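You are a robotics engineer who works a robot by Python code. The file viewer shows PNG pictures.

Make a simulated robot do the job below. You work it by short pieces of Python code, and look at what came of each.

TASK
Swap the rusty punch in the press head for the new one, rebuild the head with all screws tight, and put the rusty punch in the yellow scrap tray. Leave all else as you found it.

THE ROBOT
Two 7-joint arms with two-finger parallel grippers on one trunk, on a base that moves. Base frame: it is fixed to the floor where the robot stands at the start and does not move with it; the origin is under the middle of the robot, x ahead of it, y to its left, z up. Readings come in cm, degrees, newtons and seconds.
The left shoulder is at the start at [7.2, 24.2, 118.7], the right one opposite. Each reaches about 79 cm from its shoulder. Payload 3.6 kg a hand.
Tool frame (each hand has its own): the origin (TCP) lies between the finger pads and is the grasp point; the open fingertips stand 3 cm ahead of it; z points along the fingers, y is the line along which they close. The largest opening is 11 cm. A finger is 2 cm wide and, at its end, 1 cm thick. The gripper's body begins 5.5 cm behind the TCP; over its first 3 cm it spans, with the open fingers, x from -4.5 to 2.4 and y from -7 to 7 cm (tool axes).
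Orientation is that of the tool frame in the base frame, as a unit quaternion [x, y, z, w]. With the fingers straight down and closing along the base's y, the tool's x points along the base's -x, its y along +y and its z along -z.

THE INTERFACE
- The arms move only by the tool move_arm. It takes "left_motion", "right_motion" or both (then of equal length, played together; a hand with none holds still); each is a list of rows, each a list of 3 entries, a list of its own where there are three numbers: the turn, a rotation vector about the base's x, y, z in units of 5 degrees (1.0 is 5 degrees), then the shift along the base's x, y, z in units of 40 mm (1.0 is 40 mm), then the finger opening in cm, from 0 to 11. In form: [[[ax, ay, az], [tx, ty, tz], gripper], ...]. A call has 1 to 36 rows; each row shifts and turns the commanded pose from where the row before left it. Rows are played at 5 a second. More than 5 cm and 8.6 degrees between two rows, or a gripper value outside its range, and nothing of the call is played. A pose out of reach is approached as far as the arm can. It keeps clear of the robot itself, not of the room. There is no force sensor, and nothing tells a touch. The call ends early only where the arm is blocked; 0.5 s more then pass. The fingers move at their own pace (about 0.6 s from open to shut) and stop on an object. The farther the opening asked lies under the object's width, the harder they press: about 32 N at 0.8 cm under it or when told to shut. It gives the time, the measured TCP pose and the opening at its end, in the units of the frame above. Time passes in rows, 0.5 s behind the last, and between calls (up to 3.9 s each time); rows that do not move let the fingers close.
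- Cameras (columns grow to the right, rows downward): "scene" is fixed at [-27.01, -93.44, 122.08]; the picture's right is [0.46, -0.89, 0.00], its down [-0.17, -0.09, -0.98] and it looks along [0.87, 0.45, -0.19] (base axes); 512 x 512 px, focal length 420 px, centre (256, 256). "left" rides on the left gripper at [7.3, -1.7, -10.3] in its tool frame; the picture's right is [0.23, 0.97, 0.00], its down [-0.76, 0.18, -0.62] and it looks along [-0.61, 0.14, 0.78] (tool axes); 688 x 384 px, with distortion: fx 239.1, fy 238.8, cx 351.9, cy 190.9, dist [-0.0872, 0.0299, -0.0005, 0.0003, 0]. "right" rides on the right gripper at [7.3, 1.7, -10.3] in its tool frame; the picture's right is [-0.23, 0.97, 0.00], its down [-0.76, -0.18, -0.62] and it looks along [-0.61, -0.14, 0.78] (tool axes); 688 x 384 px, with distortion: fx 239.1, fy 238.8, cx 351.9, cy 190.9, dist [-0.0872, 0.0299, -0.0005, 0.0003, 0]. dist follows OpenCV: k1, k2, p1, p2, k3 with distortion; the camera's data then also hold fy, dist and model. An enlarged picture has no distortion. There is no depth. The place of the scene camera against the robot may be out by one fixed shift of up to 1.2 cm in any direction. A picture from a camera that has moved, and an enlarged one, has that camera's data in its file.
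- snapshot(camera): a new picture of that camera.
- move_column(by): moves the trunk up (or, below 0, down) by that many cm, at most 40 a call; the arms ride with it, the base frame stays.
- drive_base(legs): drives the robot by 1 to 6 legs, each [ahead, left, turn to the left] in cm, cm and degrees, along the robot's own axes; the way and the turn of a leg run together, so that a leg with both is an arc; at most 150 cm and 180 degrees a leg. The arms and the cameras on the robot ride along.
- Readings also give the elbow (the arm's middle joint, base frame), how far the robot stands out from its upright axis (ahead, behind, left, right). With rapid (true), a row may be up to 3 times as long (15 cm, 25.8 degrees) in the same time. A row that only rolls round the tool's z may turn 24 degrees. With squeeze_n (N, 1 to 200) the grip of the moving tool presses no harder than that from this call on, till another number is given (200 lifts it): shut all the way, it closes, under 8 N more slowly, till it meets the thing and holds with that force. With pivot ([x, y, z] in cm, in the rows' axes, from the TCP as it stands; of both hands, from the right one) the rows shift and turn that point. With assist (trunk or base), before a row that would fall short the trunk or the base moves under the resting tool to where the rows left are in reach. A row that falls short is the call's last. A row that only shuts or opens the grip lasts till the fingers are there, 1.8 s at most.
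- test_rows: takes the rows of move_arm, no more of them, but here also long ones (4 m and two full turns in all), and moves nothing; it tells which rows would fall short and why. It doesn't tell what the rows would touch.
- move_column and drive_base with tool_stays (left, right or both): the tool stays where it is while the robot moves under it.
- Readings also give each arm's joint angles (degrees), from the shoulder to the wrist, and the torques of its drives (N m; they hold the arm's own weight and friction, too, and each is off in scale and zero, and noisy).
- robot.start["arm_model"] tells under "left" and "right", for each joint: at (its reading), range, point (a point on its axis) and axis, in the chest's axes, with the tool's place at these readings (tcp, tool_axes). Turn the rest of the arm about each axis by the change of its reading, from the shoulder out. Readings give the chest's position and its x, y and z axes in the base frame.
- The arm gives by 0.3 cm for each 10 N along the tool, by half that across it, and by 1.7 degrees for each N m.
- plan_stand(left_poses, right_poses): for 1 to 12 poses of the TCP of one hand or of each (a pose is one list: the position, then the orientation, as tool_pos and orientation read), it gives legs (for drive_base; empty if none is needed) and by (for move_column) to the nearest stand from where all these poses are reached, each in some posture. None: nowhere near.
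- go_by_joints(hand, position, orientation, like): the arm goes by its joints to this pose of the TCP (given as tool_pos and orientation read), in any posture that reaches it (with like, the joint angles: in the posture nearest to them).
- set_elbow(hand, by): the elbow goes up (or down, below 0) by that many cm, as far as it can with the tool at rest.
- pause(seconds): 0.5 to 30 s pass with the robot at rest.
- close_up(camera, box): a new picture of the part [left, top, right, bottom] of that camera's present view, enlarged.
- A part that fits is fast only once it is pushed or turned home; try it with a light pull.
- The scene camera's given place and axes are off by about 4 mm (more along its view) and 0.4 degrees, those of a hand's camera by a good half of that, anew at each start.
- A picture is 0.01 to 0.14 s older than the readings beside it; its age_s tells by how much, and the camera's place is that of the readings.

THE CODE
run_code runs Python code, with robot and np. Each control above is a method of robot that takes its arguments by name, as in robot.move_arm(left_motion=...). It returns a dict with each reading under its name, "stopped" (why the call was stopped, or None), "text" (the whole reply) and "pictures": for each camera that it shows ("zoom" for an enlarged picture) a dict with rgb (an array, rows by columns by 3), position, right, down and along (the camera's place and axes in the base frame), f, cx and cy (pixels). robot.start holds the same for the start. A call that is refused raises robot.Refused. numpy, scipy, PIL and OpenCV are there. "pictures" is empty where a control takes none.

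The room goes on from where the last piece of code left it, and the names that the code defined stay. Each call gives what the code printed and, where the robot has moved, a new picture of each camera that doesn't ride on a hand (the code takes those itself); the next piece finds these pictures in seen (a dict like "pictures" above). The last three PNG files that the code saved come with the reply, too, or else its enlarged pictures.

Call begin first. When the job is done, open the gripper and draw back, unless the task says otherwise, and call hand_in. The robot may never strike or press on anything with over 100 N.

Request:
begin()

```text
The code runs in /workdir/runs/start0.
clock: 0.0
left_tool_pos: [41.07, -3.35, 122.9]
left_orientation: [0.001, 1.0, -0.001, 0.001]
left_width: 11.0
left_joint angles: [126.1, 4.4, -81.0, 81.2, 163.9, -130.8, 129.9]
left_joint torques: [17.45, 2.03, 6.12, -1.99, -0.11, 0.21, 0.1]
left_elbow: [34.5, 23.93, 133.49]
right_tool_pos: [26.77, -39.7, 113.31]
right_orientation: [-0.001, 1.0, -0.001, 0.0]
right_width: 11.01
right_joint angles: [33.5, 140.7, -21.7, 135.2, 155.0, -80.9, 38.5]
right_joint torques: [1.57, 7.86, 4.94, -4.89, 0.0, -0.17, 0.01]
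right_elbow: [0.06, -44.77, 141.03]
trunk travel left (down, up): [-30.3, 46.0]
robot x, y, heading: [-0.19, -0.01, 0.0]
stands out: [46.9, 27.0, 30.4, 52.1]
chest position: [5.26, 0.1, 119.0]
chest axes: [[0.9894, 0.0, -0.1455], [0.0, 1.0, 0.0002], [0.1455, -0.0002, 0.9894]]
at 0 s; pictures: scene
```

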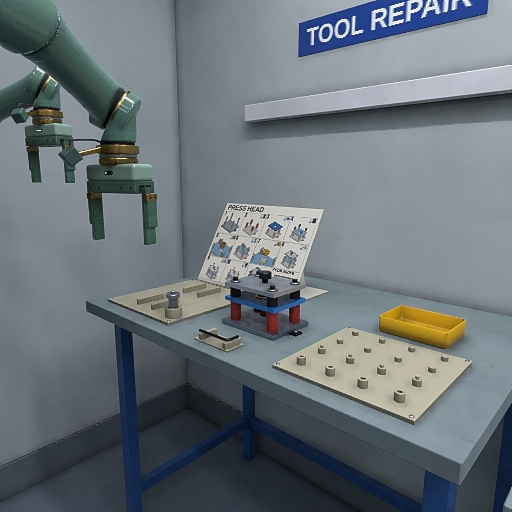

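```python
import numpy as np, cv2
from PIL import Image
print(robot.start.keys())
print(robot.start['arm_model'])
def sv(p,name): Image.fromarray(p['rgb']).save(name)
r=robot.close_up(camera='scene',box=[195,195,335,335]); sv(r['pictures']['zoom'],'a.png'); print(r['text'])
r=robot.close_up(camera='scene',box=[100,245,240,385]); sv(r['pictures']['zoom'],'b.png')
r=robot.snapshot(camera='left'); sv(r['pictures']['left'],'c.png'); print(r['text'])
```

```text
dict_keys(['stopped', 'text', 'clock', 'left_tool_pos', 'left_orientation', 'left_width', 'left_joint angles', 'left_joint torques', 'left_elbow', 'right_tool_pos', 'right_orientation', 'right_width', 'right_joint angles', 'right_joint torques', 'right_elbow', 'trunk travel left (down, up)', 'robot x, y, heading', 'stands out', 'chest position', 'chest axes', 'pictures', 'arm_model'])
{'left': {'at': [126.12, 4.38, -81.02, 81.23, 163.86, -130.79, 129.91], 'range': [[-66.0, 170.0], [-23.0, 147.0], [-147.0, 147.0], [2.0, 144.0], [-164.0, 164.0], [-164.0, 164.0], [-172.0, 172.0]], 'point': [[1.95, 17.39, 0.02], [1.95, 24.19, 0.02], [9.49, 24.91, 5.52], [26.98, 23.7, 18.86], [30.16, 15.5, 22.86], [31.96, -3.33, 27.92], [32.78, -3.35, 22.48]], 'axis': [[0.0, -1.0, 0.0002], [-0.5898, 0.0002, 0.8076], [-0.8052, -0.0764, -0.588], [0.5922, -0.1558, -0.7906], [-0.0919, 0.9617, -0.2583], [-0.7312, 0.5563, 0.3948], [-0.1484, 0.0022, 0.9889]], 'slides': [False, False, False, False, False, False, False], 'tcp': [34.78, -3.38, 9.13], 'tool_axes': [[-0.9889, -0.0005, -0.1484], [-0.0002, 1.0, -0.0023], [0.1484, -0.0022, -0.9889]]}, 'right': {'at': [33.48, 140.68, -21.74, 135.22, 155.04, -80.87, 38.52], 'range': [[-66.0, 170.0], [-23.0, 147.0], [-147.0, 147.0], [2.0, 144.0], [-164.0, 164.0], [-164.0, 164.0], [-172.0, 172.0]], 'point':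 [[1.95, -17.35, 0.02], [1.95, -24.15, 0.03], [-2.05, -30.08, 6.06], [-8.74, -44.75, 21.08], [0.92, -44.36, 20.9], [19.33, -39.5, 16.31], [20.13, -39.51, 10.86]], 'axis': [[0.0, -1.0, 0.0002], [-0.8339, -0.0001, -0.552], [-0.427, -0.6335, 0.6452], [-0.0161, 0.7188, 0.6951], [0.9399, 0.2479, -0.2346], [0.6073, -0.6776, -0.4147], [0.1462, -0.0017, -0.9893]], 'slides': [False, False, False, False, False, False, False], 'tcp': [22.1, -39.54, -2.49], 'tool_axes': [[-0.9893, -0.0014, -0.1462], [-0.0011, 1.0, -0.0019], [0.1462, -0.0017, -0.9893]]}}
3.66 times; it has an f, cx and cy of its own
taken
at 0 s; pictures: a.png, b.png, c.png
```

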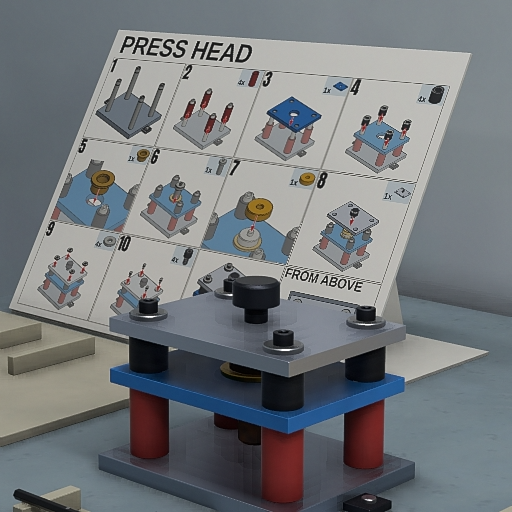

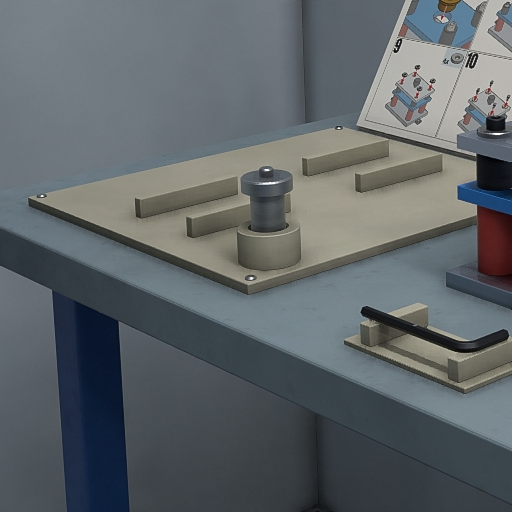

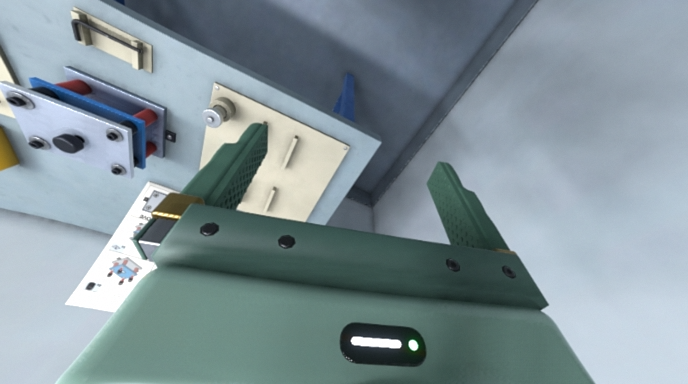

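```python
r=robot.close_up(camera='scene',box=[210,200,295,285]); sv(r['pictures']['zoom'],'a.png'); print(r['text'])
r=robot.close_up(camera='scene',box=[250,205,330,285]); sv(r['pictures']['zoom'],'b.png')
r=robot.snapshot(camera='right'); sv(r['pictures']['right'],'c.png'); print(r['text'])
p=r['pictures']['right']; print({k:v for k,v in p.items() if k!='rgb'})
p=robot.start['pictures']['scene']; print({k:v for k,v in p.items() if k!='rgb'})
```

```text
6.02 times; it has an f, cx and cy of its own
taken
{'position': array([ 19.54, -37.8 , 123.51]), 'right': array([ 0.2254,  0.9743, -0.001 ]), 'down': array([ 0.7616, -0.1755,  0.6238]), 'along': array([ 0.6076, -0.1414, -0.7816]), 'f': 239.1, 'cx': 351.9, 'cy': 190.9, 'fy': 238.8, 'dist': array([-0.0872,  0.0299, -0.0005,  0.0003,  0.    ]), 'model': 'radial', 'age_s': 0.033}
{'position': array([-27.01, -93.44, 122.08]), 'right': array([ 0.4555, -0.8903,  0.    ]), 'down': array([-0.1696, -0.0868, -0.9817]), 'along': array([ 0.874 ,  0.4471, -0.1905]), 'f': 420.5, 'cx': 256.0, 'cy': 256.0, 'age_s': 0.023}
at 0 s; pictures: a.png, b.png, c.png
```

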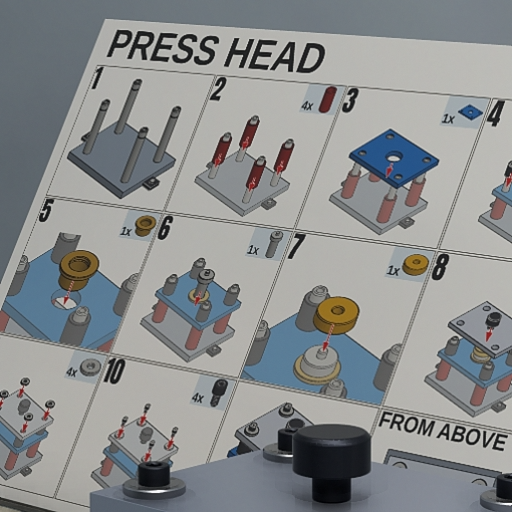

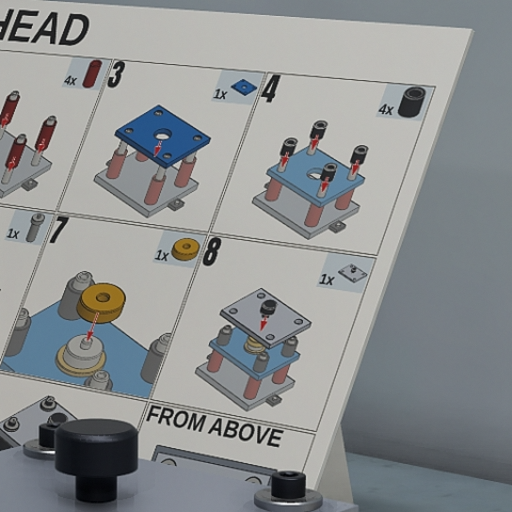

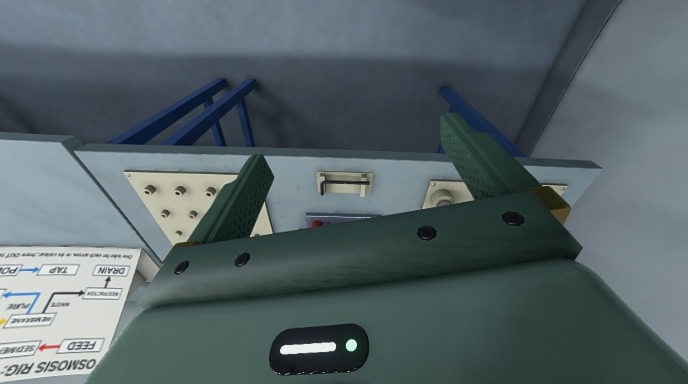

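```python
from scipy.spatial.transform import Rotation as Rot
import pickle, time
def K(p): return np.array([[p['f'],0,p['cx']],[0,p.get('fy',p['f']),p['cy']],[0,0,1.]])
def Rc(p):
    M=np.array([p['right'],p['down'],p['along']],float).T
    U,S,Vt=np.linalg.svd(M); return U@Vt
def ray(p,uv):
    uv=np.array(uv,float).reshape(-1,1,2)
    if p.get('dist') is not None:
        n=cv2.undistortPointsIter(uv,K(p),np.array(p['dist'],float),None,None,(3,50,1e-9)).reshape(-1,2)
    else:
        n=(uv.reshape(-1,2)-[p['cx'],p['cy']])/[p['f'],p.get('fy',p['f'])]
    d=np.c_[n,np.ones(len(n))]@Rc(p).T
    d/=np.linalg.norm(d,axis=1)[:,None]
    return d[0] if len(d)==1 else d
def proj(p,X):
    X=np.array(X,float).reshape(-1,3)
    c=(X-p['position'])@Rc(p)
    d=np.array(p['dist'],float) if p.get('dist') is not None else np.zeros(5)
    uv=cv2.projectPoints(c.reshape(-1,1,3),np.zeros(3),np.zeros(3),K(p),d)[0].reshape(-1,2)
    return uv[0] if len(uv)==1 else uv
def onz(p,uv,z):
    d=ray(p,uv); o=np.array(p['position'],float)
    if d.ndim==1: return o+d*(z-o[2])/d[2]
    return o+d*((z-o[2])/d[:,2])[:,None]
def tri(obs):
    A=np.zeros((3,3));b=np.zeros(3)
    for p,uv in obs:
        d=ray(p,uv);M=np.eye(3)-np.outer(d,d);A+=M;b+=M@p['position']
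    X=np.linalg.solve(A,b)
    res=[np.linalg.norm((np.eye(3)-np.outer(ray(p,uv),ray(p,uv)))@(X-p['position'])) for p,uv in obs]
    return X.round(2),np.round(res,2)
S0=robot.start['pictures']['scene']
R0=r['pictures']['right']
L0=robot.snapshot(camera='left')['pictures']['left']
print(tri([(S0,(265,271)),(L0,(68,143))]))
print('table corner',tri([(S0,(86,302)),(L0,(381,141)),(R0,(602,167))]))
print('board corner',tri([(S0,(108,299)),(L0,(349,147)),(R0,(568,185))]))
print('punch top',tri([(S0,(172.5,291)),(L0,(213,118))]))
```

```text
(array([ 62.73, -49.52,  98.29]), array([0.78, 0.78]))
table corner (array([56.17,  6.54, 84.59]), array([0.81, 0.22, 0.75]))
board corner (array([58.56, -0.12, 85.77]), array([0.74, 0.18, 0.8 ]))
punch top (array([ 55.53, -26.6 ,  92.33]), array([0.68, 0.68]))
at 0 s; pictures: none, as the robot has not moved
```

```python
for n,uv in dict(tabL=(86,302),tabR=(461,464),tabBack=(196,277),pegs1=(274,366),pegs2=(414,422),pegs3=(472,362),pegs4=(351,327),tray1=(380,331),tray2=(446,347),tray3=(465,333),key1=(195,338),key2=(227,351),key3=(244,344),base1=(222,323),base2=(274,340),base3=(308,326),bd1=(108,299),bd2=(168,324),man1=(198,279)).items():
    print(n,onz(S0,uv,85).round(1))
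for n,uv in dict(tabL=(602,167),tabR=(75,151),pegs=(124,172),pegs2=(260,175),k1=(317,172),k2=(372,173),k3=(321,195),k4=(369,195),b=(430,181)).items():
    print(n,onz(R0,uv,85).round(1))
r=robot.close_up(camera='scene',box=[260,290,490,440]); sv(r['pictures']['zoom'],'a.png')
r=robot.close_up(camera='scene',box=[215,255,315,345]); sv(r['pictures']['zoom'],'b.png')
r=robot.close_up(camera='left',box=[0,0,260,200]); sv(r['pictures']['zoom'],'c.png')
```

```text
tabL [56.5  5.8 85. ]
tabR [ 28.5 -95.1  85. ]
tabBack [96.9 -5.2 85. ]
pegs1 [ 43.4 -61.4  85. ]
pegs2 [ 35.7 -88.4  85. ]
pegs3 [ 63.2 -96.2  85. ]
pegs4 [ 71.7 -69.4  85. ]
tray1 [ 72.2 -76.3  85. ]
tray2 [ 69. -91.  85.]
tray3 [ 80.1 -94.6  85. ]
key1 [ 48.2 -39.1  85. ]
key2 [ 45.3 -49.5  85. ]
key3 [ 50.3 -50.9  85. ]
base1 [ 59.6 -39.4  85. ]
base2 [ 55.4 -55.9  85. ]
base3 [ 67.5 -59.6  85. ]
bd1 [61.7  2.4 85. ]
bd2 [ 52.7 -27.7  85. ]
man1 [94.7 -7.6 85. ]
tabL [54.8  5.9 85. ]
tabR [ 27.9 -94.7  85. ]
pegs [ 34.1 -89.3  85. ]
pegs2 [ 41.5 -61.6  85. ]
k1 [ 43.4 -50.3  85. ]
k2 [ 46.  -39.9  85. ]
k3 [ 49.1 -51.3  85. ]
k4 [ 51.3 -41.5  85. ]
b [ 50.5 -28.9  85. ]
at 0 s; pictures: a.png, b.png, c.png
```

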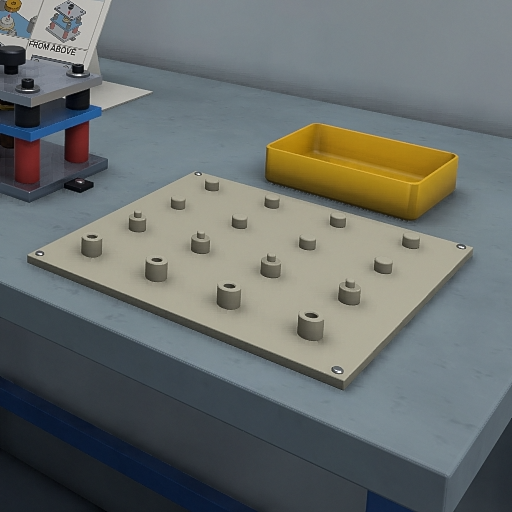

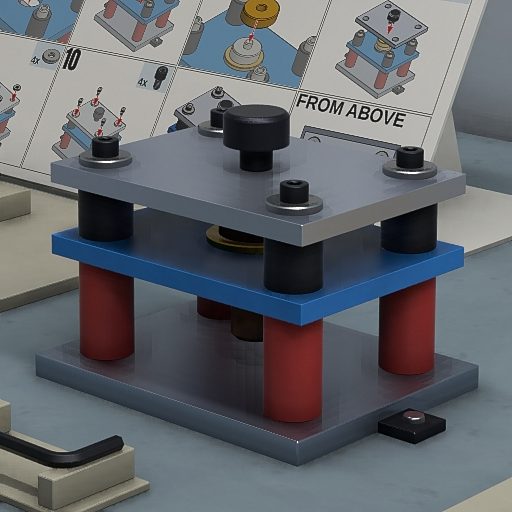

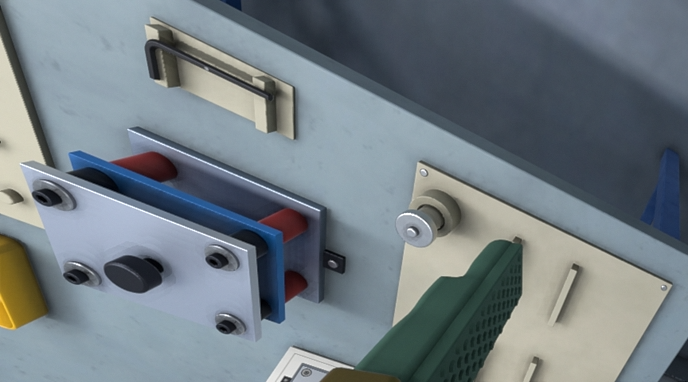

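```python
ST=dict(robot.start)
def upd(r):
    global ST
    for k,v in r.items():
        if k!='pictures': ST[k]=v
    if r.get('stopped'): print('STOPPED:',r['stopped'])
    return r
def pose(h): return np.array(ST[h+'_tool_pos'],float),Rot.from_quat(ST[h+'_orientation'])
GR={'left':11.,'right':11.}
def rows_between(p0,R0_,p1,R1_,g,step=3.0,astep=7.0,n=None):
    rv=(R1_*R0_.inv()).as_rotvec(degrees=True); d=np.array(p1,float)-p0
    if n is None: n=max(1,int(np.ceil(np.linalg.norm(d)/step-1e-9)),int(np.ceil(np.linalg.norm(rv)/astep-1e-9)))
    return [[(rv/n/5).tolist(),(d/n/4).tolist(),float(g)] for _ in range(n)]
def play(h,rows,**kw):
    r=None
    for i in range(0,len(rows),36):
        r=upd(robot.move_arm(**{h+'_motion':rows[i:i+36]},**kw))
        if r.get('stopped'): break
    GR[h]=rows[-1][2]
    return r
RD=Rot.from_quat([0,1,0,0])
def Rz(a): return Rot.from_euler('z',a,degrees=True)
def Rx(a): return Rot.from_euler('x',a,degrees=True)
def Ry(a): return Rot.from_euler('y',a,degrees=True)
def snap(c,name=None):
    p=robot.snapshot(camera=c)['pictures'][c]
    if name: sv(p,name)
    return p
def zoom(c,box,name=None):
    p=robot.close_up(camera=c,box=[float(b) for b in box])['pictures']['zoom']
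    if name: sv(p,name)
    return p
p,R=pose('left')
rows=rows_between(p,R,p+[0,8,0],Ry(65)*RD,11)
print(robot.test_rows(left_motion=rows)['text'])
```

```text
left hand would fall short: row 1, 2, 3, 4, 5, 6, 7, 8, 9, 10 (row 1: joint 5 at its end (1 is at the shoulder); short by 0.8 cm and 7.0 degrees; no clear posture reaches the last pose from here; it does with the base 10.0 cm ahead and 0.0 to the left; it does with the tool turned by [-6.0, 0.0, 14.0] degrees about the base axes; with assist the robot looks for a place from which the rows are in reach)
at 0 s; pictures: scene
```

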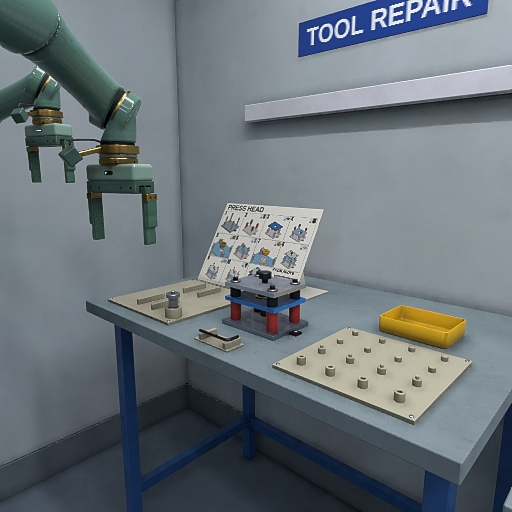

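```python
AM=robot.start['arm_model']
def chest():
    return np.array(ST['chest position'],float),np.array(ST['chest axes'],float).T
def rodr(a,t):
    Kx=np.array([[0,-a[2],a[1]],[a[2],0,-a[0]],[-a[1],a[0],0]]); return np.eye(3)+np.sin(t)*Kx+(1-np.cos(t))*Kx@Kx
def fk(h,q,ch=None,full=False):
    m=AM[h]; cp,cR=ch if ch else chest()
    R=np.eye(3);t=np.zeros(3);pts=[];axs=[]
    for i in range(7):
        a=np.array(m['axis'][i]);a=a/np.linalg.norm(a);p=np.array(m['point'][i])
        pts.append(cp+cR@(R@p+t));axs.append(cR@R@a)
        Ri=rodr(a,np.radians(q[i]-m['at'][i]));ti=p-Ri@p
        t=R@ti+t;R=R@Ri
    P=cp+cR@(R@np.array(m['tcp'])+t);Rt=cR@R@np.array(m['tool_axes']).T
    if full: return P,Rt,np.array(pts),np.array(axs)
    return P,Rt
for h in ['left','right']:
    P,Rt,pts,axs=fk(h,ST[h+'_joint angles'],full=True); print(P,ST[h+'_tool_pos'],Rot.from_matrix(Rt).as_quat()); print(pts.round(1)); print(ST[h+'_elbow'])
print(ST['chest position'],ST['chest axes'])
```

```text
[ 41.00567016  -3.27416859 122.98026292] [41.07, -3.35, 122.9] [-3.37213917e-04  9.99998540e-01 -1.35708713e-03  9.82098626e-04]
[[  7.2  17.5 118.7]
 [  7.2  24.3 118.7]
 [ 15.5  25.  123.1]
 [ 34.7  23.8 133.7]
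 [ 38.4  15.6 137.2]
 [ 41.   -3.2 142. ]
 [ 41.   -3.2 136.5]]
[34.5, 23.93, 133.49]
[ 26.7777661  -39.4603907  113.34351692] [26.77, -39.7, 113.31] [-1.16721888e-03  9.99997890e-01 -1.49770635e-03  7.83313733e-04]
[[  7.2 -17.3 118.7]
 [  7.2 -24.1 118.7]
 [  4.1 -30.  125.3]
 [ -0.3 -44.6 141.1]
 [  9.2 -44.3 139.6]
 [ 26.8 -39.4 132.3]
 [ 26.8 -39.4 126.8]]
[0.06, -44.77, 141.03]
[5.26, 0.1, 119.0] [[0.9894, 0.0, -0.1455], [0.0, 1.0, 0.0002], [0.1455, -0.0002, 0.9894]]
at 0 s; pictures: none, as the robot has not moved
```

```python
def ik(h,P,Rt,q0,ch=None,iters=80,center=0.0):
    Rt=Rt.as_matrix() if isinstance(Rt,Rot) else Rt
    rg=np.array(AM[h]['range']);q=np.array(q0,float);mid=rg.mean(1);half=(rg[:,1]-rg[:,0])/2
    for it in range(iters):
        p,R,pts,axs=fk(h,q,ch,True)
        e=np.r_[np.array(P)-p,20*Rot.from_matrix(Rt@R.T).as_rotvec()]
        J=np.r_[np.cross(axs,p-pts).T,20*axs.T]
        Ji=J.T@np.linalg.inv(J@J.T+1.0*np.eye(6))
        dq=Ji@e
        if center and it<iters-15:
            x=(q-mid)/half; g=-(x**5)*center
            Jp=np.linalg.pinv(J)
            dq+=(np.eye(7)-Jp@J)@g
        elif np.linalg.norm(e)<0.01: break
        n=np.abs(dq).max()
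        if n>0.3: dq*=0.3/n
        q=np.clip(q+np.degrees(dq),rg[:,0],rg[:,1])
    p,R=fk(h,q,ch)
    err=np.linalg.norm(np.r_[np.array(P)-p,20*Rot.from_matrix(Rt@R.T).as_rotvec()])
    return q,err
def margin(h,q):
    rg=np.array(AM[h]['range']);return np.minimum(q-rg[:,0],rg[:,1]-q).min()
def iks(h,P,Rt,n=30,ch=None,seed=0,show=True):
    rng=np.random.default_rng(seed);rg=np.array(AM[h]['range']);out=[]
    for i in range(n):
        q,e=ik(h,P,Rt,rng.uniform(rg[:,0],rg[:,1])*0.8,ch,center=0.5)
        if e<0.1 and not any(np.abs(q-o).max()<20 for o in out): out.append(q)
    out.sort(key=lambda q:-margin(h,q))
    if show:
        for q in out[:6]: print(q.round(0),'m',margin(h,q).round(0),'elbow',fk(h,q,ch,True)[2][3].round(0))
    return out
p,R=pose('left')
rows=rows_between(p,R,p,Rz(-100)*RD,11,astep=15)
print(robot.test_rows(left_motion=rows)['text'])
```

```text
every row is in reach
at 0 s; pictures: scene
```

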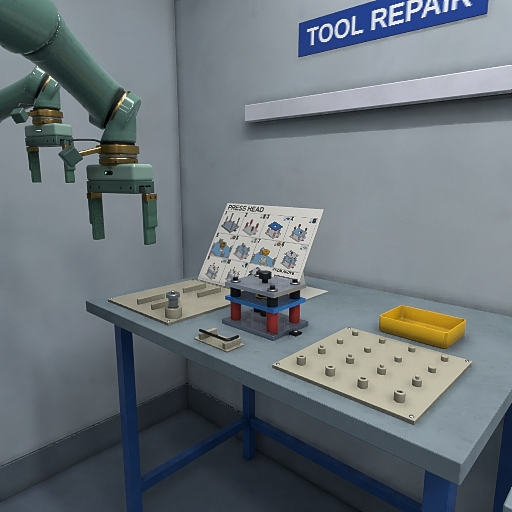

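```python
rows=rows_between(p,R,p,Rz(-100)*RD,11,astep=8)
r=play('left',rows); print(r['text'])
L1=snap('left','a.png')
```

```text
clock: 3.9
left_tool_pos: [41.15, -3.31, 122.88]
left_orientation: [0.766, 0.643, 0.0, 0.001]
left_width: 11.0
left_joint angles: [124.3, 4.3, -79.6, 81.3, 163.5, -132.6, 31.6]
left_joint torques: [17.15, 2.38, 6.65, -1.81, -0.08, 0.24, 0.05]
left_elbow: [35.06, 23.86, 133.34]
right_tool_pos: [26.75, -39.69, 113.33]
right_orientation: [-0.001, 1.0, 0.0, 0.0]
right_width: 11.01
right_joint angles: [32.9, 140.3, -21.9, 135.4, 154.2, -80.3, 38.7]
right_joint torques: [1.43, 7.46, 4.99, -4.33, -0.11, -0.07, 0.04]
right_elbow: [-0.18, -44.94, 141.28]
left joints allow a turn about the tool's z of: [200.0, -140.0]
trunk travel left (down, up): [-30.3, 46.0]
robot x, y, heading: [-0.19, -0.01, 0.0]
stands out: [48.2, 27.0, 30.4, 52.3]
chest position: [5.19, -0.08, 119.28]
chest axes: [[0.9898, 0.0, -0.1423], [0.0, 1.0, 0.0002], [0.1423, -0.0002, 0.9898]]
at 4 s; pictures: scene, a.png
```

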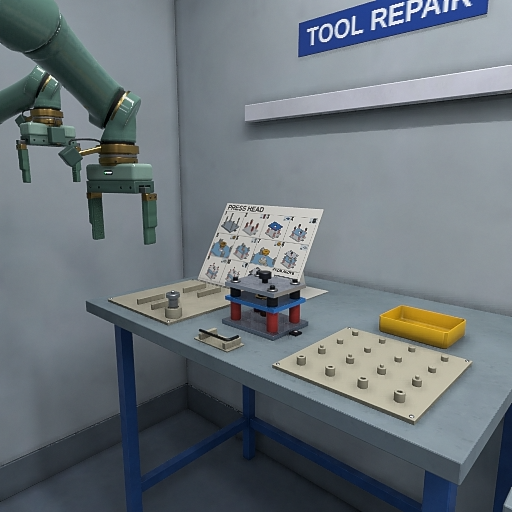

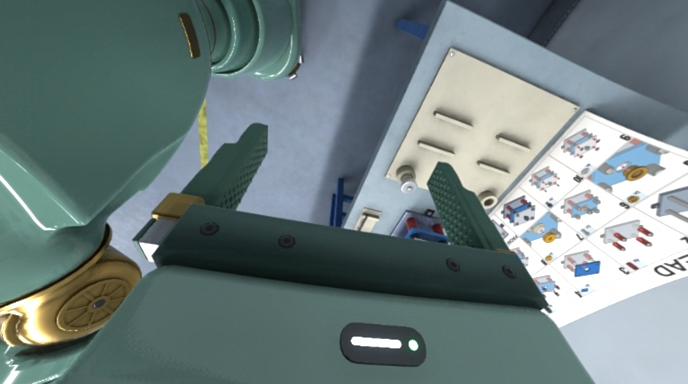

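```python
print(onz(L1,(302,50),15),onz(L1,(212,70),95),onz(L1,(212,70),105),onz(L1,(260,45),60),onz(L1,(243,45),80))
print(onz(L1,(445,2),85),onz(L1,(345,228),85))
zoom('left',[470,100,688,330],'a.png');zoom('left',[370,30,590,230],'b.png');zoom('left',[130,0,330,150],'c.png')
```

```text
[ 19.60932345 -12.3760698   15.        ] [20.08750407 -4.31916582 95.        ] [ 25.48747682  -2.09890769 105.        ] [16.28676828 -5.27073289 60.        ] [19.56265247 -2.79696521 80.        ]
[55.79235835  5.96836002 85.        ] [ 41.64085887 -48.55822318  85.        ]
at 4 s; pictures: a.png, b.png, c.png
```

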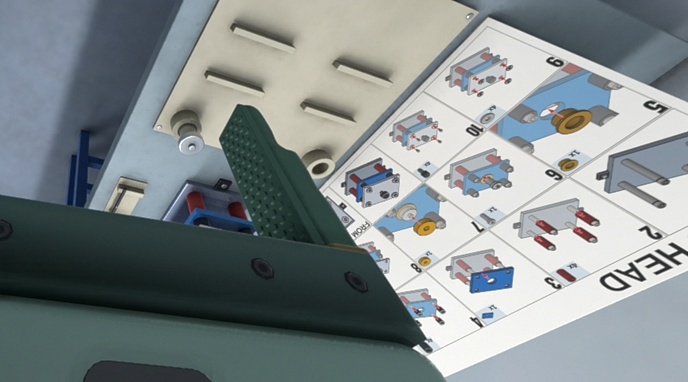

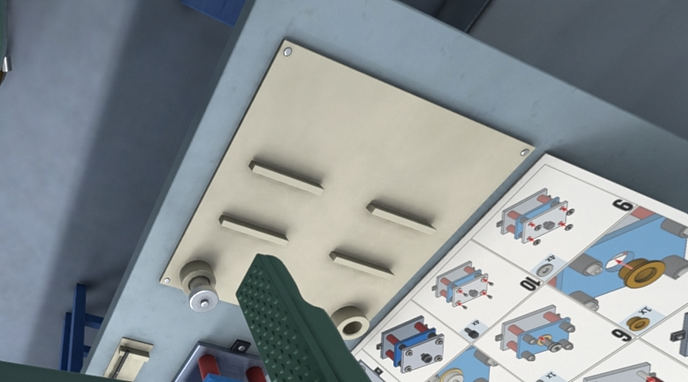

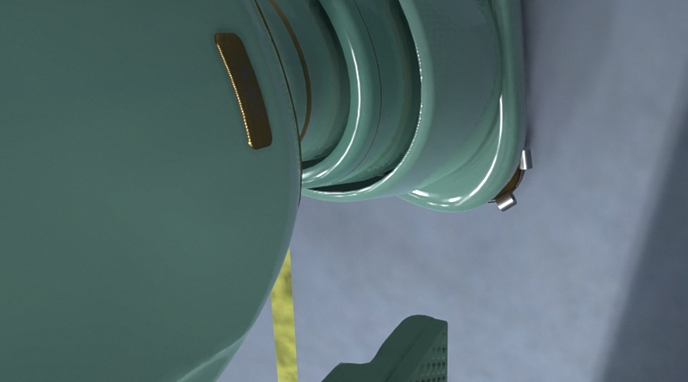

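```python
p,R=pose('left')
r=play('left',rows_between(p,R,p+[0,10,0],RD,11,astep=8))
r=upd(robot.move_column(by=10)); print(r['text'])
r=upd(robot.drive_base(legs=[[0,0,-14.8],[0,-32,0],[20,0,0]])); print(r['text'])
L1=snap('left','a.png');R1=snap('right','b.png')
```

```text
clock: 9.4
left_tool_pos: [41.29, -0.76, 132.79]
left_orientation: [0.594, 0.804, -0.004, 0.006]
left_width: 11.0
left_joint angles: [128.5, 8.6, -93.0, 80.2, 163.9, -119.8, 40.8]
left_joint torques: [18.34, 1.84, 6.4, -2.89, -0.04, 0.18, 0.19]
left_elbow: [30.58, 25.99, 146.57]
right_tool_pos: [26.83, -39.66, 123.17]
right_orientation: [-0.001, 1.0, -0.001, -0.001]
right_width: 11.01
right_joint angles: [22.3, 139.7, -17.4, 131.3, 154.7, -79.1, 38.5]
right_joint torques: [3.17, 8.73, 5.34, -4.98, 0.08, -0.24, -0.06]
right_elbow: [-0.07, -44.81, 151.45]
trunk travel left (down, up): [-40.3, 36.0]
robot x, y, heading: [-0.19, -0.01, 0.0]
stands out: [48.3, 27.0, 32.1, 52.4]
chest position: [2.72, -0.03, 128.91]
chest axes: [[0.9974, 0.0, -0.0726], [0.0, 1.0, 0.0002], [0.0726, -0.0002, 0.9974]]
clock: 15.5
left_tool_pos: [50.64, -47.02, 132.93]
left_orientation: [0.691, 0.723, -0.004, 0.006]
left_width: 11.0
left_joint angles: [128.6, 8.6, -92.9, 80.2, 163.9, -119.8, 40.9]
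left_joint torques: [17.44, 1.86, 5.74, -2.47, -0.17, 0.26, 0.15]
left_elbow: [46.72, -18.58, 146.32]
right_tool_pos: [26.84, -80.97, 123.21]
right_orientation: [0.127, 0.992, -0.001, 0.0]
right_width: 11.01
right_joint angles: [22.3, 139.7, -17.4, 131.2, 154.8, -79.2, 38.5]
right_joint torques: [3.29, 8.09, 4.98, -4.41, -0.07, -0.06, 0.0]
right_elbow: [-0.33, -79.67, 151.88]
trunk travel left (down, up): [-40.2, 36.1]
robot x, y, heading: [10.72, -35.93, -14.4]
stands out: [48.2, 30.4, 32.0, 52.4]
chest position: [13.35, -36.6, 128.95]
chest axes: [[0.9651, -0.252, -0.0714], [0.2527, 0.9676, 0.0002], [0.069, -0.0182, 0.9975]]
at 15 s; pictures: scene, a.png, b.png
```

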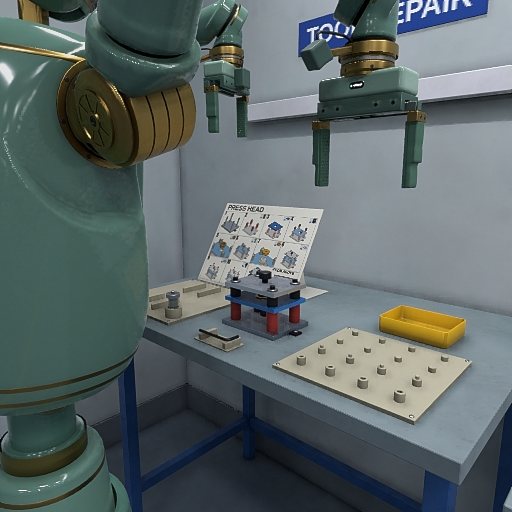

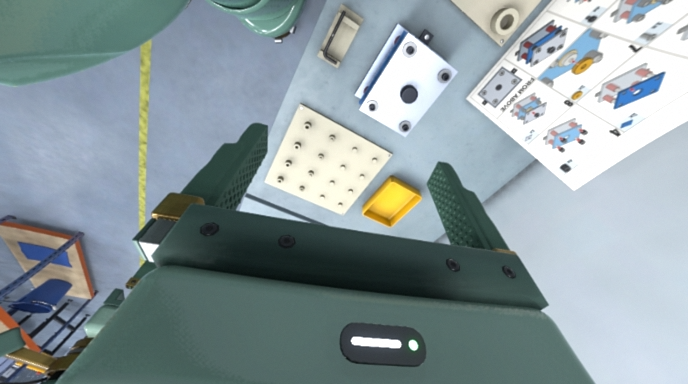

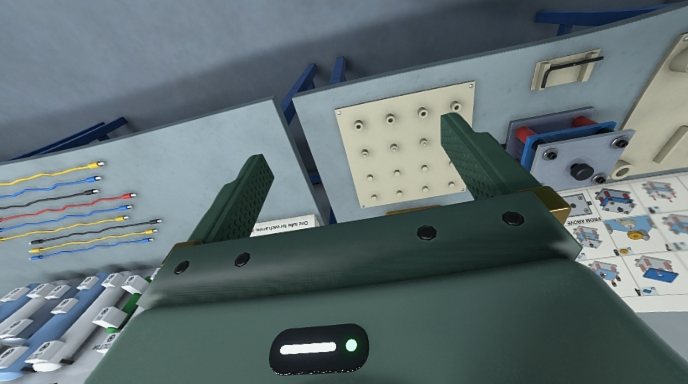

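```python
TH=-14.8
RT=Rz(TH); MT=RT.as_matrix()   # table->base
def toT(X): return np.array(X,float)@MT
def fromT(X): return np.array(X,float)@MT.T
def camT(p):
    q=dict(p)
    for k in ['position','right','down','along']: q[k]=toT(p[k])
    return q
def poseT(h):
    p,R=pose(h); return toT(p),RT.inv()*R
def snap(c,name=None):
    p=robot.snapshot(camera=c)['pictures'][c]
    if name: sv(p,name)
    return camT(p)
def zoom(c,box,name=None):
    p=robot.close_up(camera=c,box=[float(b) for b in box])['pictures']['zoom']
    if name: sv(p,name)
    return camT(p)
def iksT(h,P,R,**k): return iks(h,fromT(P),RT*R,**k)
L1=camT(L1);R1=camT(R1);S0=camT(S0)
print(tri([(L1,(408,94)),(R1,(582,172)),(S0,(265,271))]))
print(tri([(L1,(300,103)),(R1,(475,81)),(S0,(274,365))]))
print(toT(ST['chest position']))
for h in ['right','left']:
  for yaw in [0,60,-60]:
    print(h,yaw); iksT(h,[73,-32,100],Rz(yaw)*RD,n=20)
```

```text
(array([ 72.48, -32.66,  98.72]), array([0.3 , 0.69, 0.61]))
(array([ 55.87, -49.25,  85.91]), array([0.26, 0.55, 0.43]))
[ 22.25640698 -31.97553515 128.95      ]
right 0
[  76.    1.  -77.   58.  104. -110.   91.] m 24.0 elbow [ 39. -66. 120.]
[  93.    1. -109.   58. -106.   87. -148.] m 24.0 elbow [ 40. -66. 127.]
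right 60
[  77.    2.  -79.   58.  105. -109.   30.] m 25.0 elbow [ 39. -66. 120.]
[  87.    2.  -99.   58. -120.   94.  149.] m 23.0 elbow [ 40. -66. 125.]
right -60
[  83.    2.  -90.   58.  112. -100.  148.] m 24.0 elbow [ 39. -67. 123.]
[  91.    1. -106.   58. -111.   89.  -89.] m 24.0 elbow [ 40. -66. 126.]
[  55.  -15.  -27.   58.   68. -141.  148.] m 8.0 elbow [ 35. -58. 112.]
left 0
[  76.    1.  -77.   57.  104. -110.   90.] m 24.0 elbow [ 50. -24. 120.]
[  92.   -0. -109.   57. -106.   87. -149.] m 23.0 elbow [ 51. -24. 127.]
left 60
[  83.    1.  -90.   58.  112. -101.  148.] m 24.0 elbow [ 50. -23. 123.]
[  91.    0. -106.   57. -111.   89.  -90.] m 23.0 elbow [ 51. -24. 126.]
[  56.  -14.  -30.   58.   69. -140.  148.] m 9.0 elbow [ 43. -29. 112.]
left -60
[  77.    1.  -79.   57.  105. -109.   30.] m 24.0 elbow [ 50. -24. 120.]
[  87.    1.  -99.   57. -119.   94.  148.] m 24.0 elbow [ 51. -24. 125.]
at 15 s; pictures: none, as the robot has not moved
```

```python
def gj(h,P,R,like=None):
    kw={} if like is None else {'like':[float(x) for x in like]}
    r=upd(robot.go_by_joints(hand=h,position=fromT(P).tolist(),orientation=(RT*R).as_quat().tolist(),**kw))
    show(h); return r
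def show(h):
    p,R=poseT(h); rv=(R*RD.inv()).as_euler('xyz',degrees=True)
    print(h,p.round(2),'rpy',rv.round(1),'w',ST[h+'_width'],'q',ST[h+'_joint angles'])
def rowsT(p0,R0_,p1,R1_,g,**k): return rows_between(fromT(p0),RT*R0_,fromT(p1),RT*R1_,g,**k)
def mv(h,P=None,R=None,g=None,d=None,step=3.0,astep=7.0,quiet=False,**kw):
    p0,R0_=poseT(h)
    P=p0 if P is None else np.array(P,float)
    if d is not None: P=P+np.array(d,float)
    R=R0_ if R is None else R
    g=GR[h] if g is None else g
    r=play(h,rowsT(p0,R0_,P,R,g,step=step,astep=astep),**kw)
    p,Rn=poseT(h); e=np.linalg.norm(p-P); ea=np.degrees((Rn*R.inv()).magnitude())
    if e>0.3 or ea>1.5: print('!! off',(p-P).round(2),round(ea,1),'\n',r['text'].split('clock')[0])
    if not quiet: show(h)
    return r
s=iksT('left',[56,-2,122],RD,n=20)
s2=iksT('right',[64,-36,115],RD,n=20)
```

```text
[-23. 124.  38. 121. 148. -96.  76.] m 16.0 elbow [ 38.   8. 145.]
[ 125.   66. -102.  121.  151. -121.   96.] m 13.0 elbow [ 41.   9. 136.]
[ 130.   66. -107.  121. -110.  118. -166.] m 6.0 elbow [ 41.   9. 137.]
[ 113.   17. -105.   95. -101.   96. -135.] m 37.0 elbow [ 36. -74. 138.]
[ 106.   19.  -95.   95.  134. -106.  109.] m 30.0 elbow [ 36. -75. 135.]
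at 15 s; pictures: none, as the robot has not moved
```

```python
r=gj('left',[58,-2,122],RD,like=s[1])
r=gj('right',[64,-36,115],RD,like=s2[1])
R2=snap('right','a.png'); L2=snap('left','b.png')
```

```text
left [ 57.95  -2.   122.  ] rpy [0.  0.  0.3] w 11.0 q [124.2, 63.8, -102.7, 117.2, 149.0, -119.6, 93.9]
Traceback (most recent call last):
  File "code13", line 2, in <module>
    r=gj('right',[64,-36,115],RD,like=s2[1])
  File "code12", line 4, in gj
    r=upd(robot.go_by_joints(hand=h,position=fromT(P).tolist(),orientation=(RT*R).as_quat().tolist(),**kw))
          ~~~~~~~~~~~~~~~~~~^^^^^^^^^^^^^^^^^^^^^^^^^^^^^^^^^^^^^^^^^^^^^^^^^^^^^^^^^^^^^^^^^^^^^^^^^^^^^^
Refused: it found no way there; nothing moved
at 18 s; pictures: scene
```

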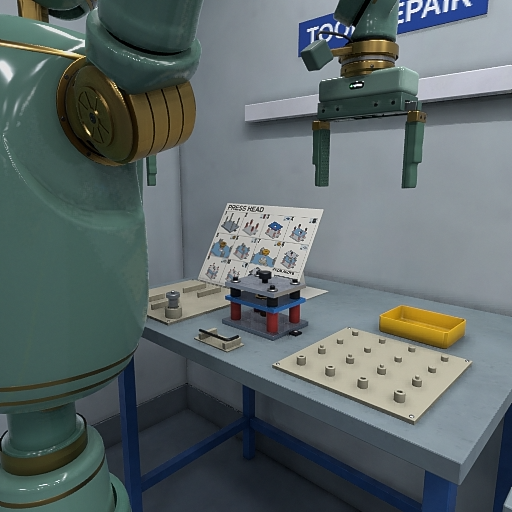

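```python
def test(h,P,R,g=None):
    p0,R0_=poseT(h); g=GR[h] if g is None else g
    rows=rowsT(p0,R0_,P,R,g); t=robot.test_rows(**{h+'_motion':rows[:36]})['text']; print(t); return 'every row' in t
show('right')
if test('right',[64,-45,117],RD):
    mv('right',[64,-45,117],RD); print(ST['right_elbow'])
R2=snap('right','a.png'); L2=snap('left','b.png')
```

```text
right [ 46.68 -71.41 123.19] rpy [0.  0.  0.2] w 11.01 q [21.9, 139.4, -17.5, 131.3, 154.2, -78.7, 38.6]
every row is in reach
!! off [ 0.27 -0.12  0.29] 0.2 
 
right [ 64.27 -45.12 117.29] rpy [-0.1 -0.   0.2] w 11.01 q [-66.6, 146.8, 78.8, 103.0, 138.3, -104.1, 100.4]
[30.85, -81.3, 137.61]
at 21 s; pictures: scene, a.png, b.png
```

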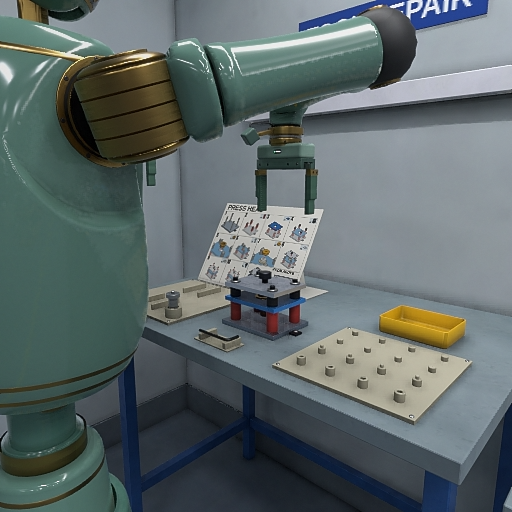

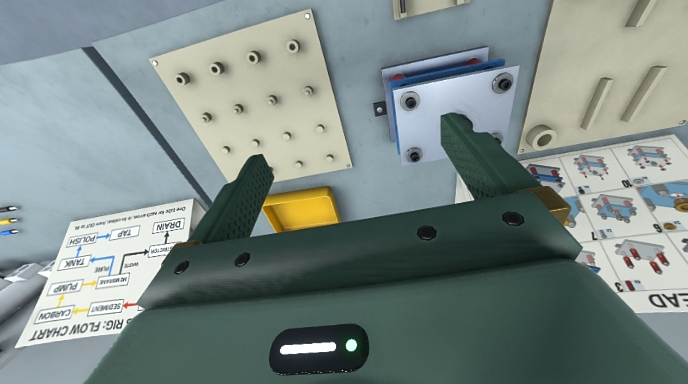

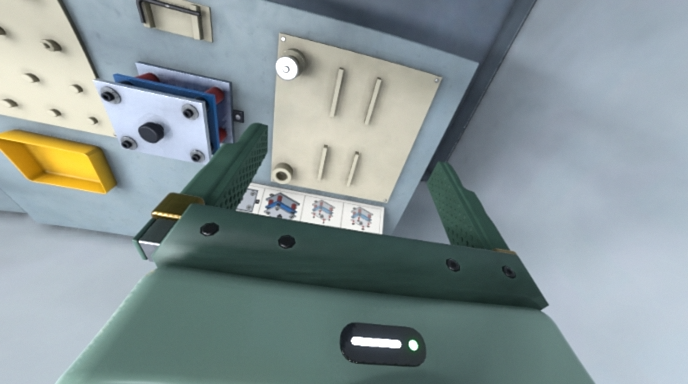

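```python
q0=np.array(ST['right_joint angles']); qm=(q0+s2[1])/2
P,Rt,pts,_=fk('right',qm,full=True); print(qm,toT(P),toT(pts[3]),toT(pts[5]))
qq,e=ik('right',fromT([52,-82,120]),RT*RD,qm); print(qq.round(0),e)
try:
    gj('right',[52,-82,120],RD,like=qq)
    gj('right',[62,-40,116],RD,like=s2[1])
except robot.Refused as ex: print(ex)
R2=snap('right','a.png')
```

```text
[  19.59556192   82.69283837   -8.32220701   99.04036709  136.36348353
 -104.97498021  104.89509561] [ 59.47032345 -77.92616046 111.64752386] [ 28.40279993 -86.9373351  125.36700557] [ 57.00727787 -84.68811204 129.2356816 ]
[  40.  101.  -24.  110.  145. -122.   58.] 0.001303442538290825
right [ 52.02 -81.83 119.89] rpy [-0.5 -0.1  0.1] w 11.01 q [35.6, 102.9, -21.5, 110.4, 143.7, -118.2, 55.2]
right [ 62.06 -39.96 115.96] rpy [0.  0.  0.2] w 11.01 q [110.0, 26.6, -97.1, 104.6, 136.7, -104.8, 109.6]
at 27 s; pictures: scene, a.png
```

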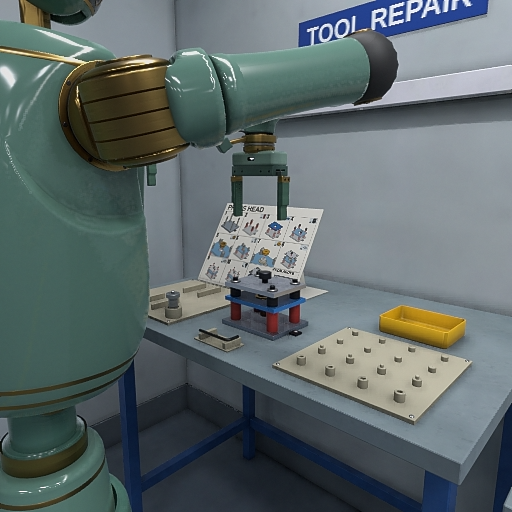

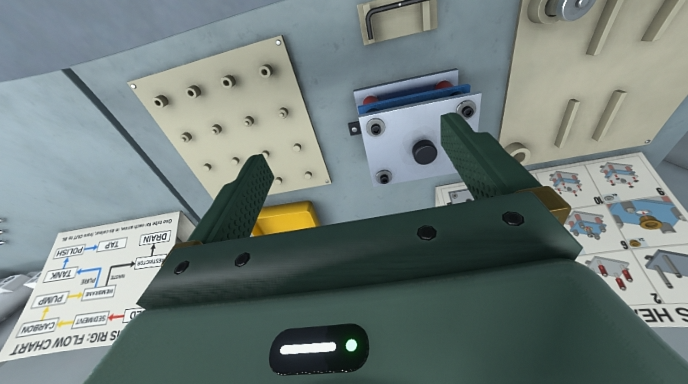

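```python
def zat(c,X,half=40,name=None,p=None):
    p=p or snap(c); uv=proj(p,X); 
    W,H=(512,512) if c=='scene' else (688,384)
    hw=half*W/H; 
    l=min(max(uv[0]-hw,0),W-2*hw); t=min(max(uv[1]-half,0),H-2*half)
    return zoom(c,[l,t,l+2*hw,t+2*half],name)
mv('right',[70,-26,112],Ry(-22)*RD)
R3=snap('right','a.png')
```

```text
right [ 70.02 -26.04 111.97] rpy [  0.1 -21.6  -0.4] w 11.01 q [103.4, 1.3, -99.3, 83.0, 107.3, -95.1, 113.0]
at 29 s; pictures: scene, a.png
```

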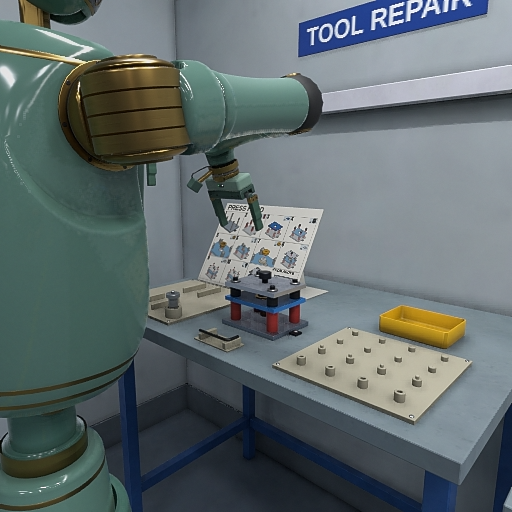

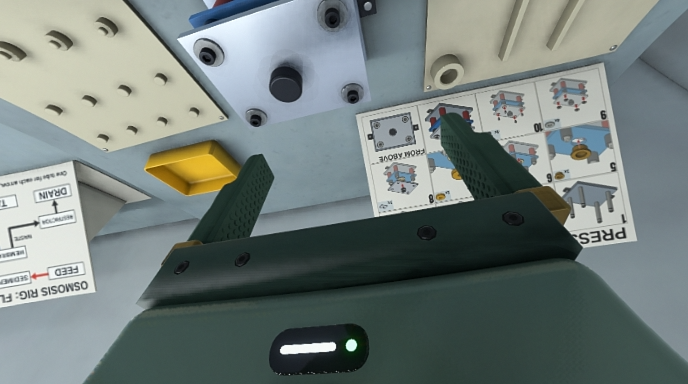

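```python
def sv180(p,name): Image.fromarray(p['rgb'][::-1,::-1]).save(name)
z=zoom('right',[350,90,490,168]); sv180(z,'a.png')
z=zoom('right',[470,60,630,150]); sv180(z,'b.png')
z=zoom('right',[170,0,400,135]); sv180(z,'c.png')
```

```text
at 29 s; pictures: a.png, b.png, c.png
```

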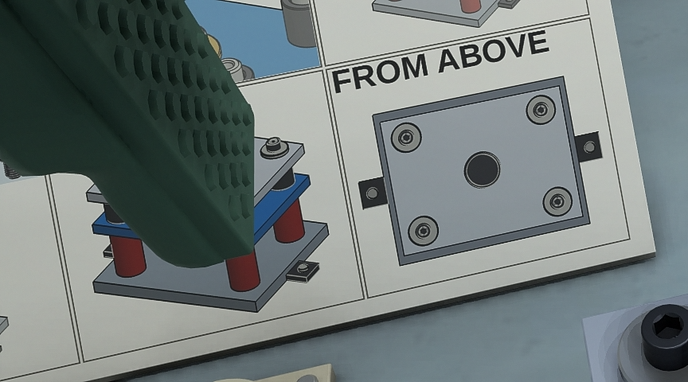

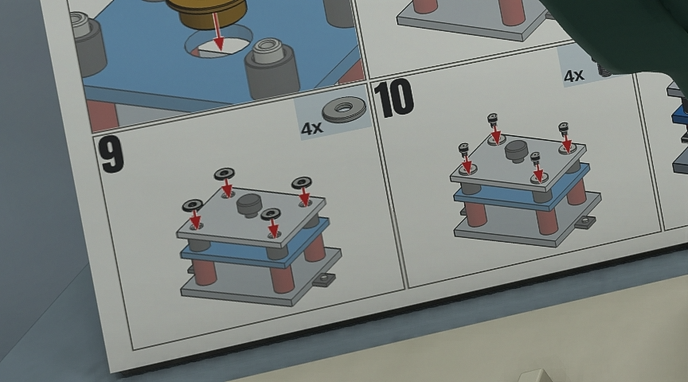

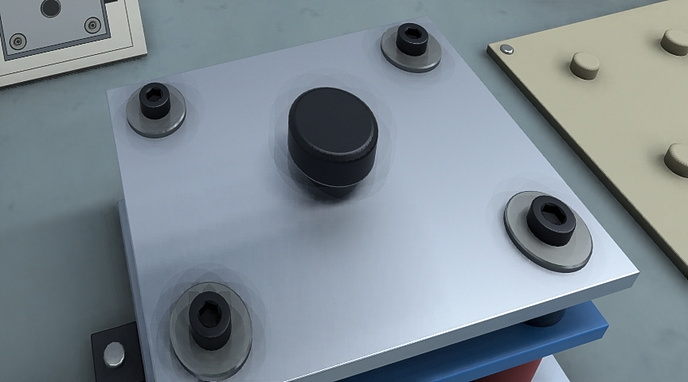

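```python
print({k:v for k,v in z.items() if k!='rgb'}); print({k:v for k,v in R3.items() if k!='rgb'})
mv('right',[58,-33,106],RD)
mv('right',[54,-33,97],RD)
R4=snap('right','a.png')
Zk1=zat('right',[58,-32,87],70,'b.png',R4)
```

```text
{'position': array([ 59.36211335, -24.28178739, 118.91      ]), 'right': array([0.21841575, 0.97214588, 0.0844    ]), 'down': array([ 0.47793464, -0.18195011,  0.8593    ]), 'along': array([ 0.85076906, -0.14736368, -0.5044    ]), 'f': 619.8, 'cx': 530.4, 'cy': 528.5, 'age_s': 0.044}
{'position': array([ 59.36211335, -24.28178739, 118.91      ]), 'right': array([0.21841575, 0.97214588, 0.0844    ]), 'down': array([ 0.47793464, -0.18195011,  0.8593    ]), 'along': array([ 0.85076906, -0.14736368, -0.5044    ]), 'f': 239.1, 'cx': 351.9, 'cy': 190.9, 'fy': 238.8, 'dist': array([-0.0872,  0.0299, -0.0005,  0.0003,  0.    ]), 'model': 'radial', 'age_s': 0.044}
right [ 57.76 -33.06 105.93] rpy [ 0.3 -0.4  0.1] w 11.01 q [98.0, 15.4, -101.5, 106.9, 118.3, -94.0, 119.3]
right [ 53.79 -32.88  97.06] rpy [-0.1 -0.   0.1] w 11.01 q [87.9, 13.4, -108.2, 108.8, 103.3, -87.7, 123.7]
at 32 s; pictures: scene, a.png, b.png
```

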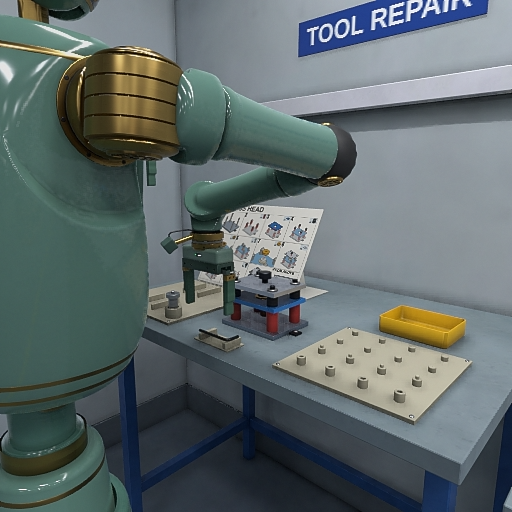

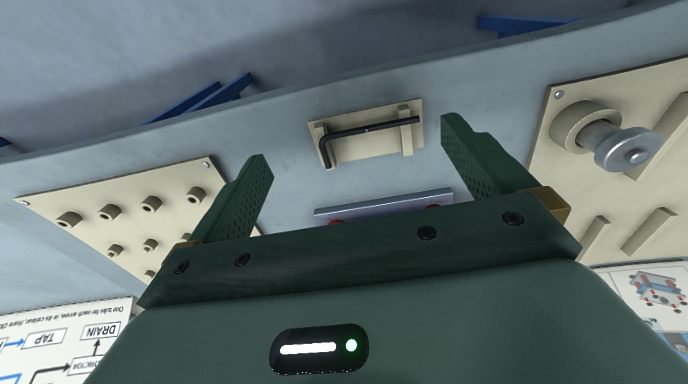

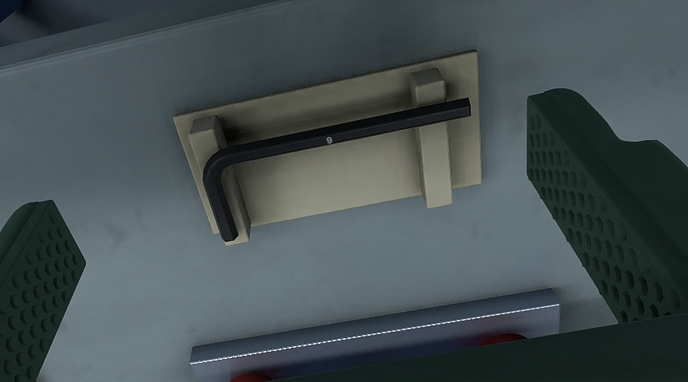

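```python
for i in range(2):
    play('right',[[[0,0,0],[0,0,0],11]]*2); show('right')
for i in range(3):
    mv('right',[54,-33,97],RD)
R4=snap('right')
Zk1=zoom('right',[305,105,425,172],'a.png')
zat('scene',[57,-32,87],26,'b.png')
zat('left',[57,-32,87],32,'c.png')
```

```text
right [ 53.82 -32.88  97.08] rpy [-0.1 -0.   0.1] w 11.01 q [87.9, 13.4, -108.1, 108.8, 103.4, -87.7, 123.7]
right [ 53.83 -32.89  97.08] rpy [-0.1 -0.   0.1] w 11.01 q [87.9, 13.5, -108.1, 108.8, 103.4, -87.7, 123.7]
!! off [ 0.29 -0.14 -0.  ] 0.1 
 
right [ 54.29 -33.14  97.  ] rpy [-0.1 -0.   0.1] w 11.01 q [87.6, 14.0, -107.3, 108.9, 103.6, -88.7, 123.6]
right [ 54.04 -32.94  96.98] rpy [-0.2 -0.   0.1] w 11.01 q [87.7, 13.6, -107.4, 109.1, 103.6, -88.7, 124.2]
right [ 53.87 -32.9   96.97] rpy [ 0.3  0.5 -0.3] w 11.01 q [87.6, 14.0, -107.2, 109.2, 103.7, -88.4, 124.2]
at 34 s; pictures: scene, a.png, b.png, c.png
```

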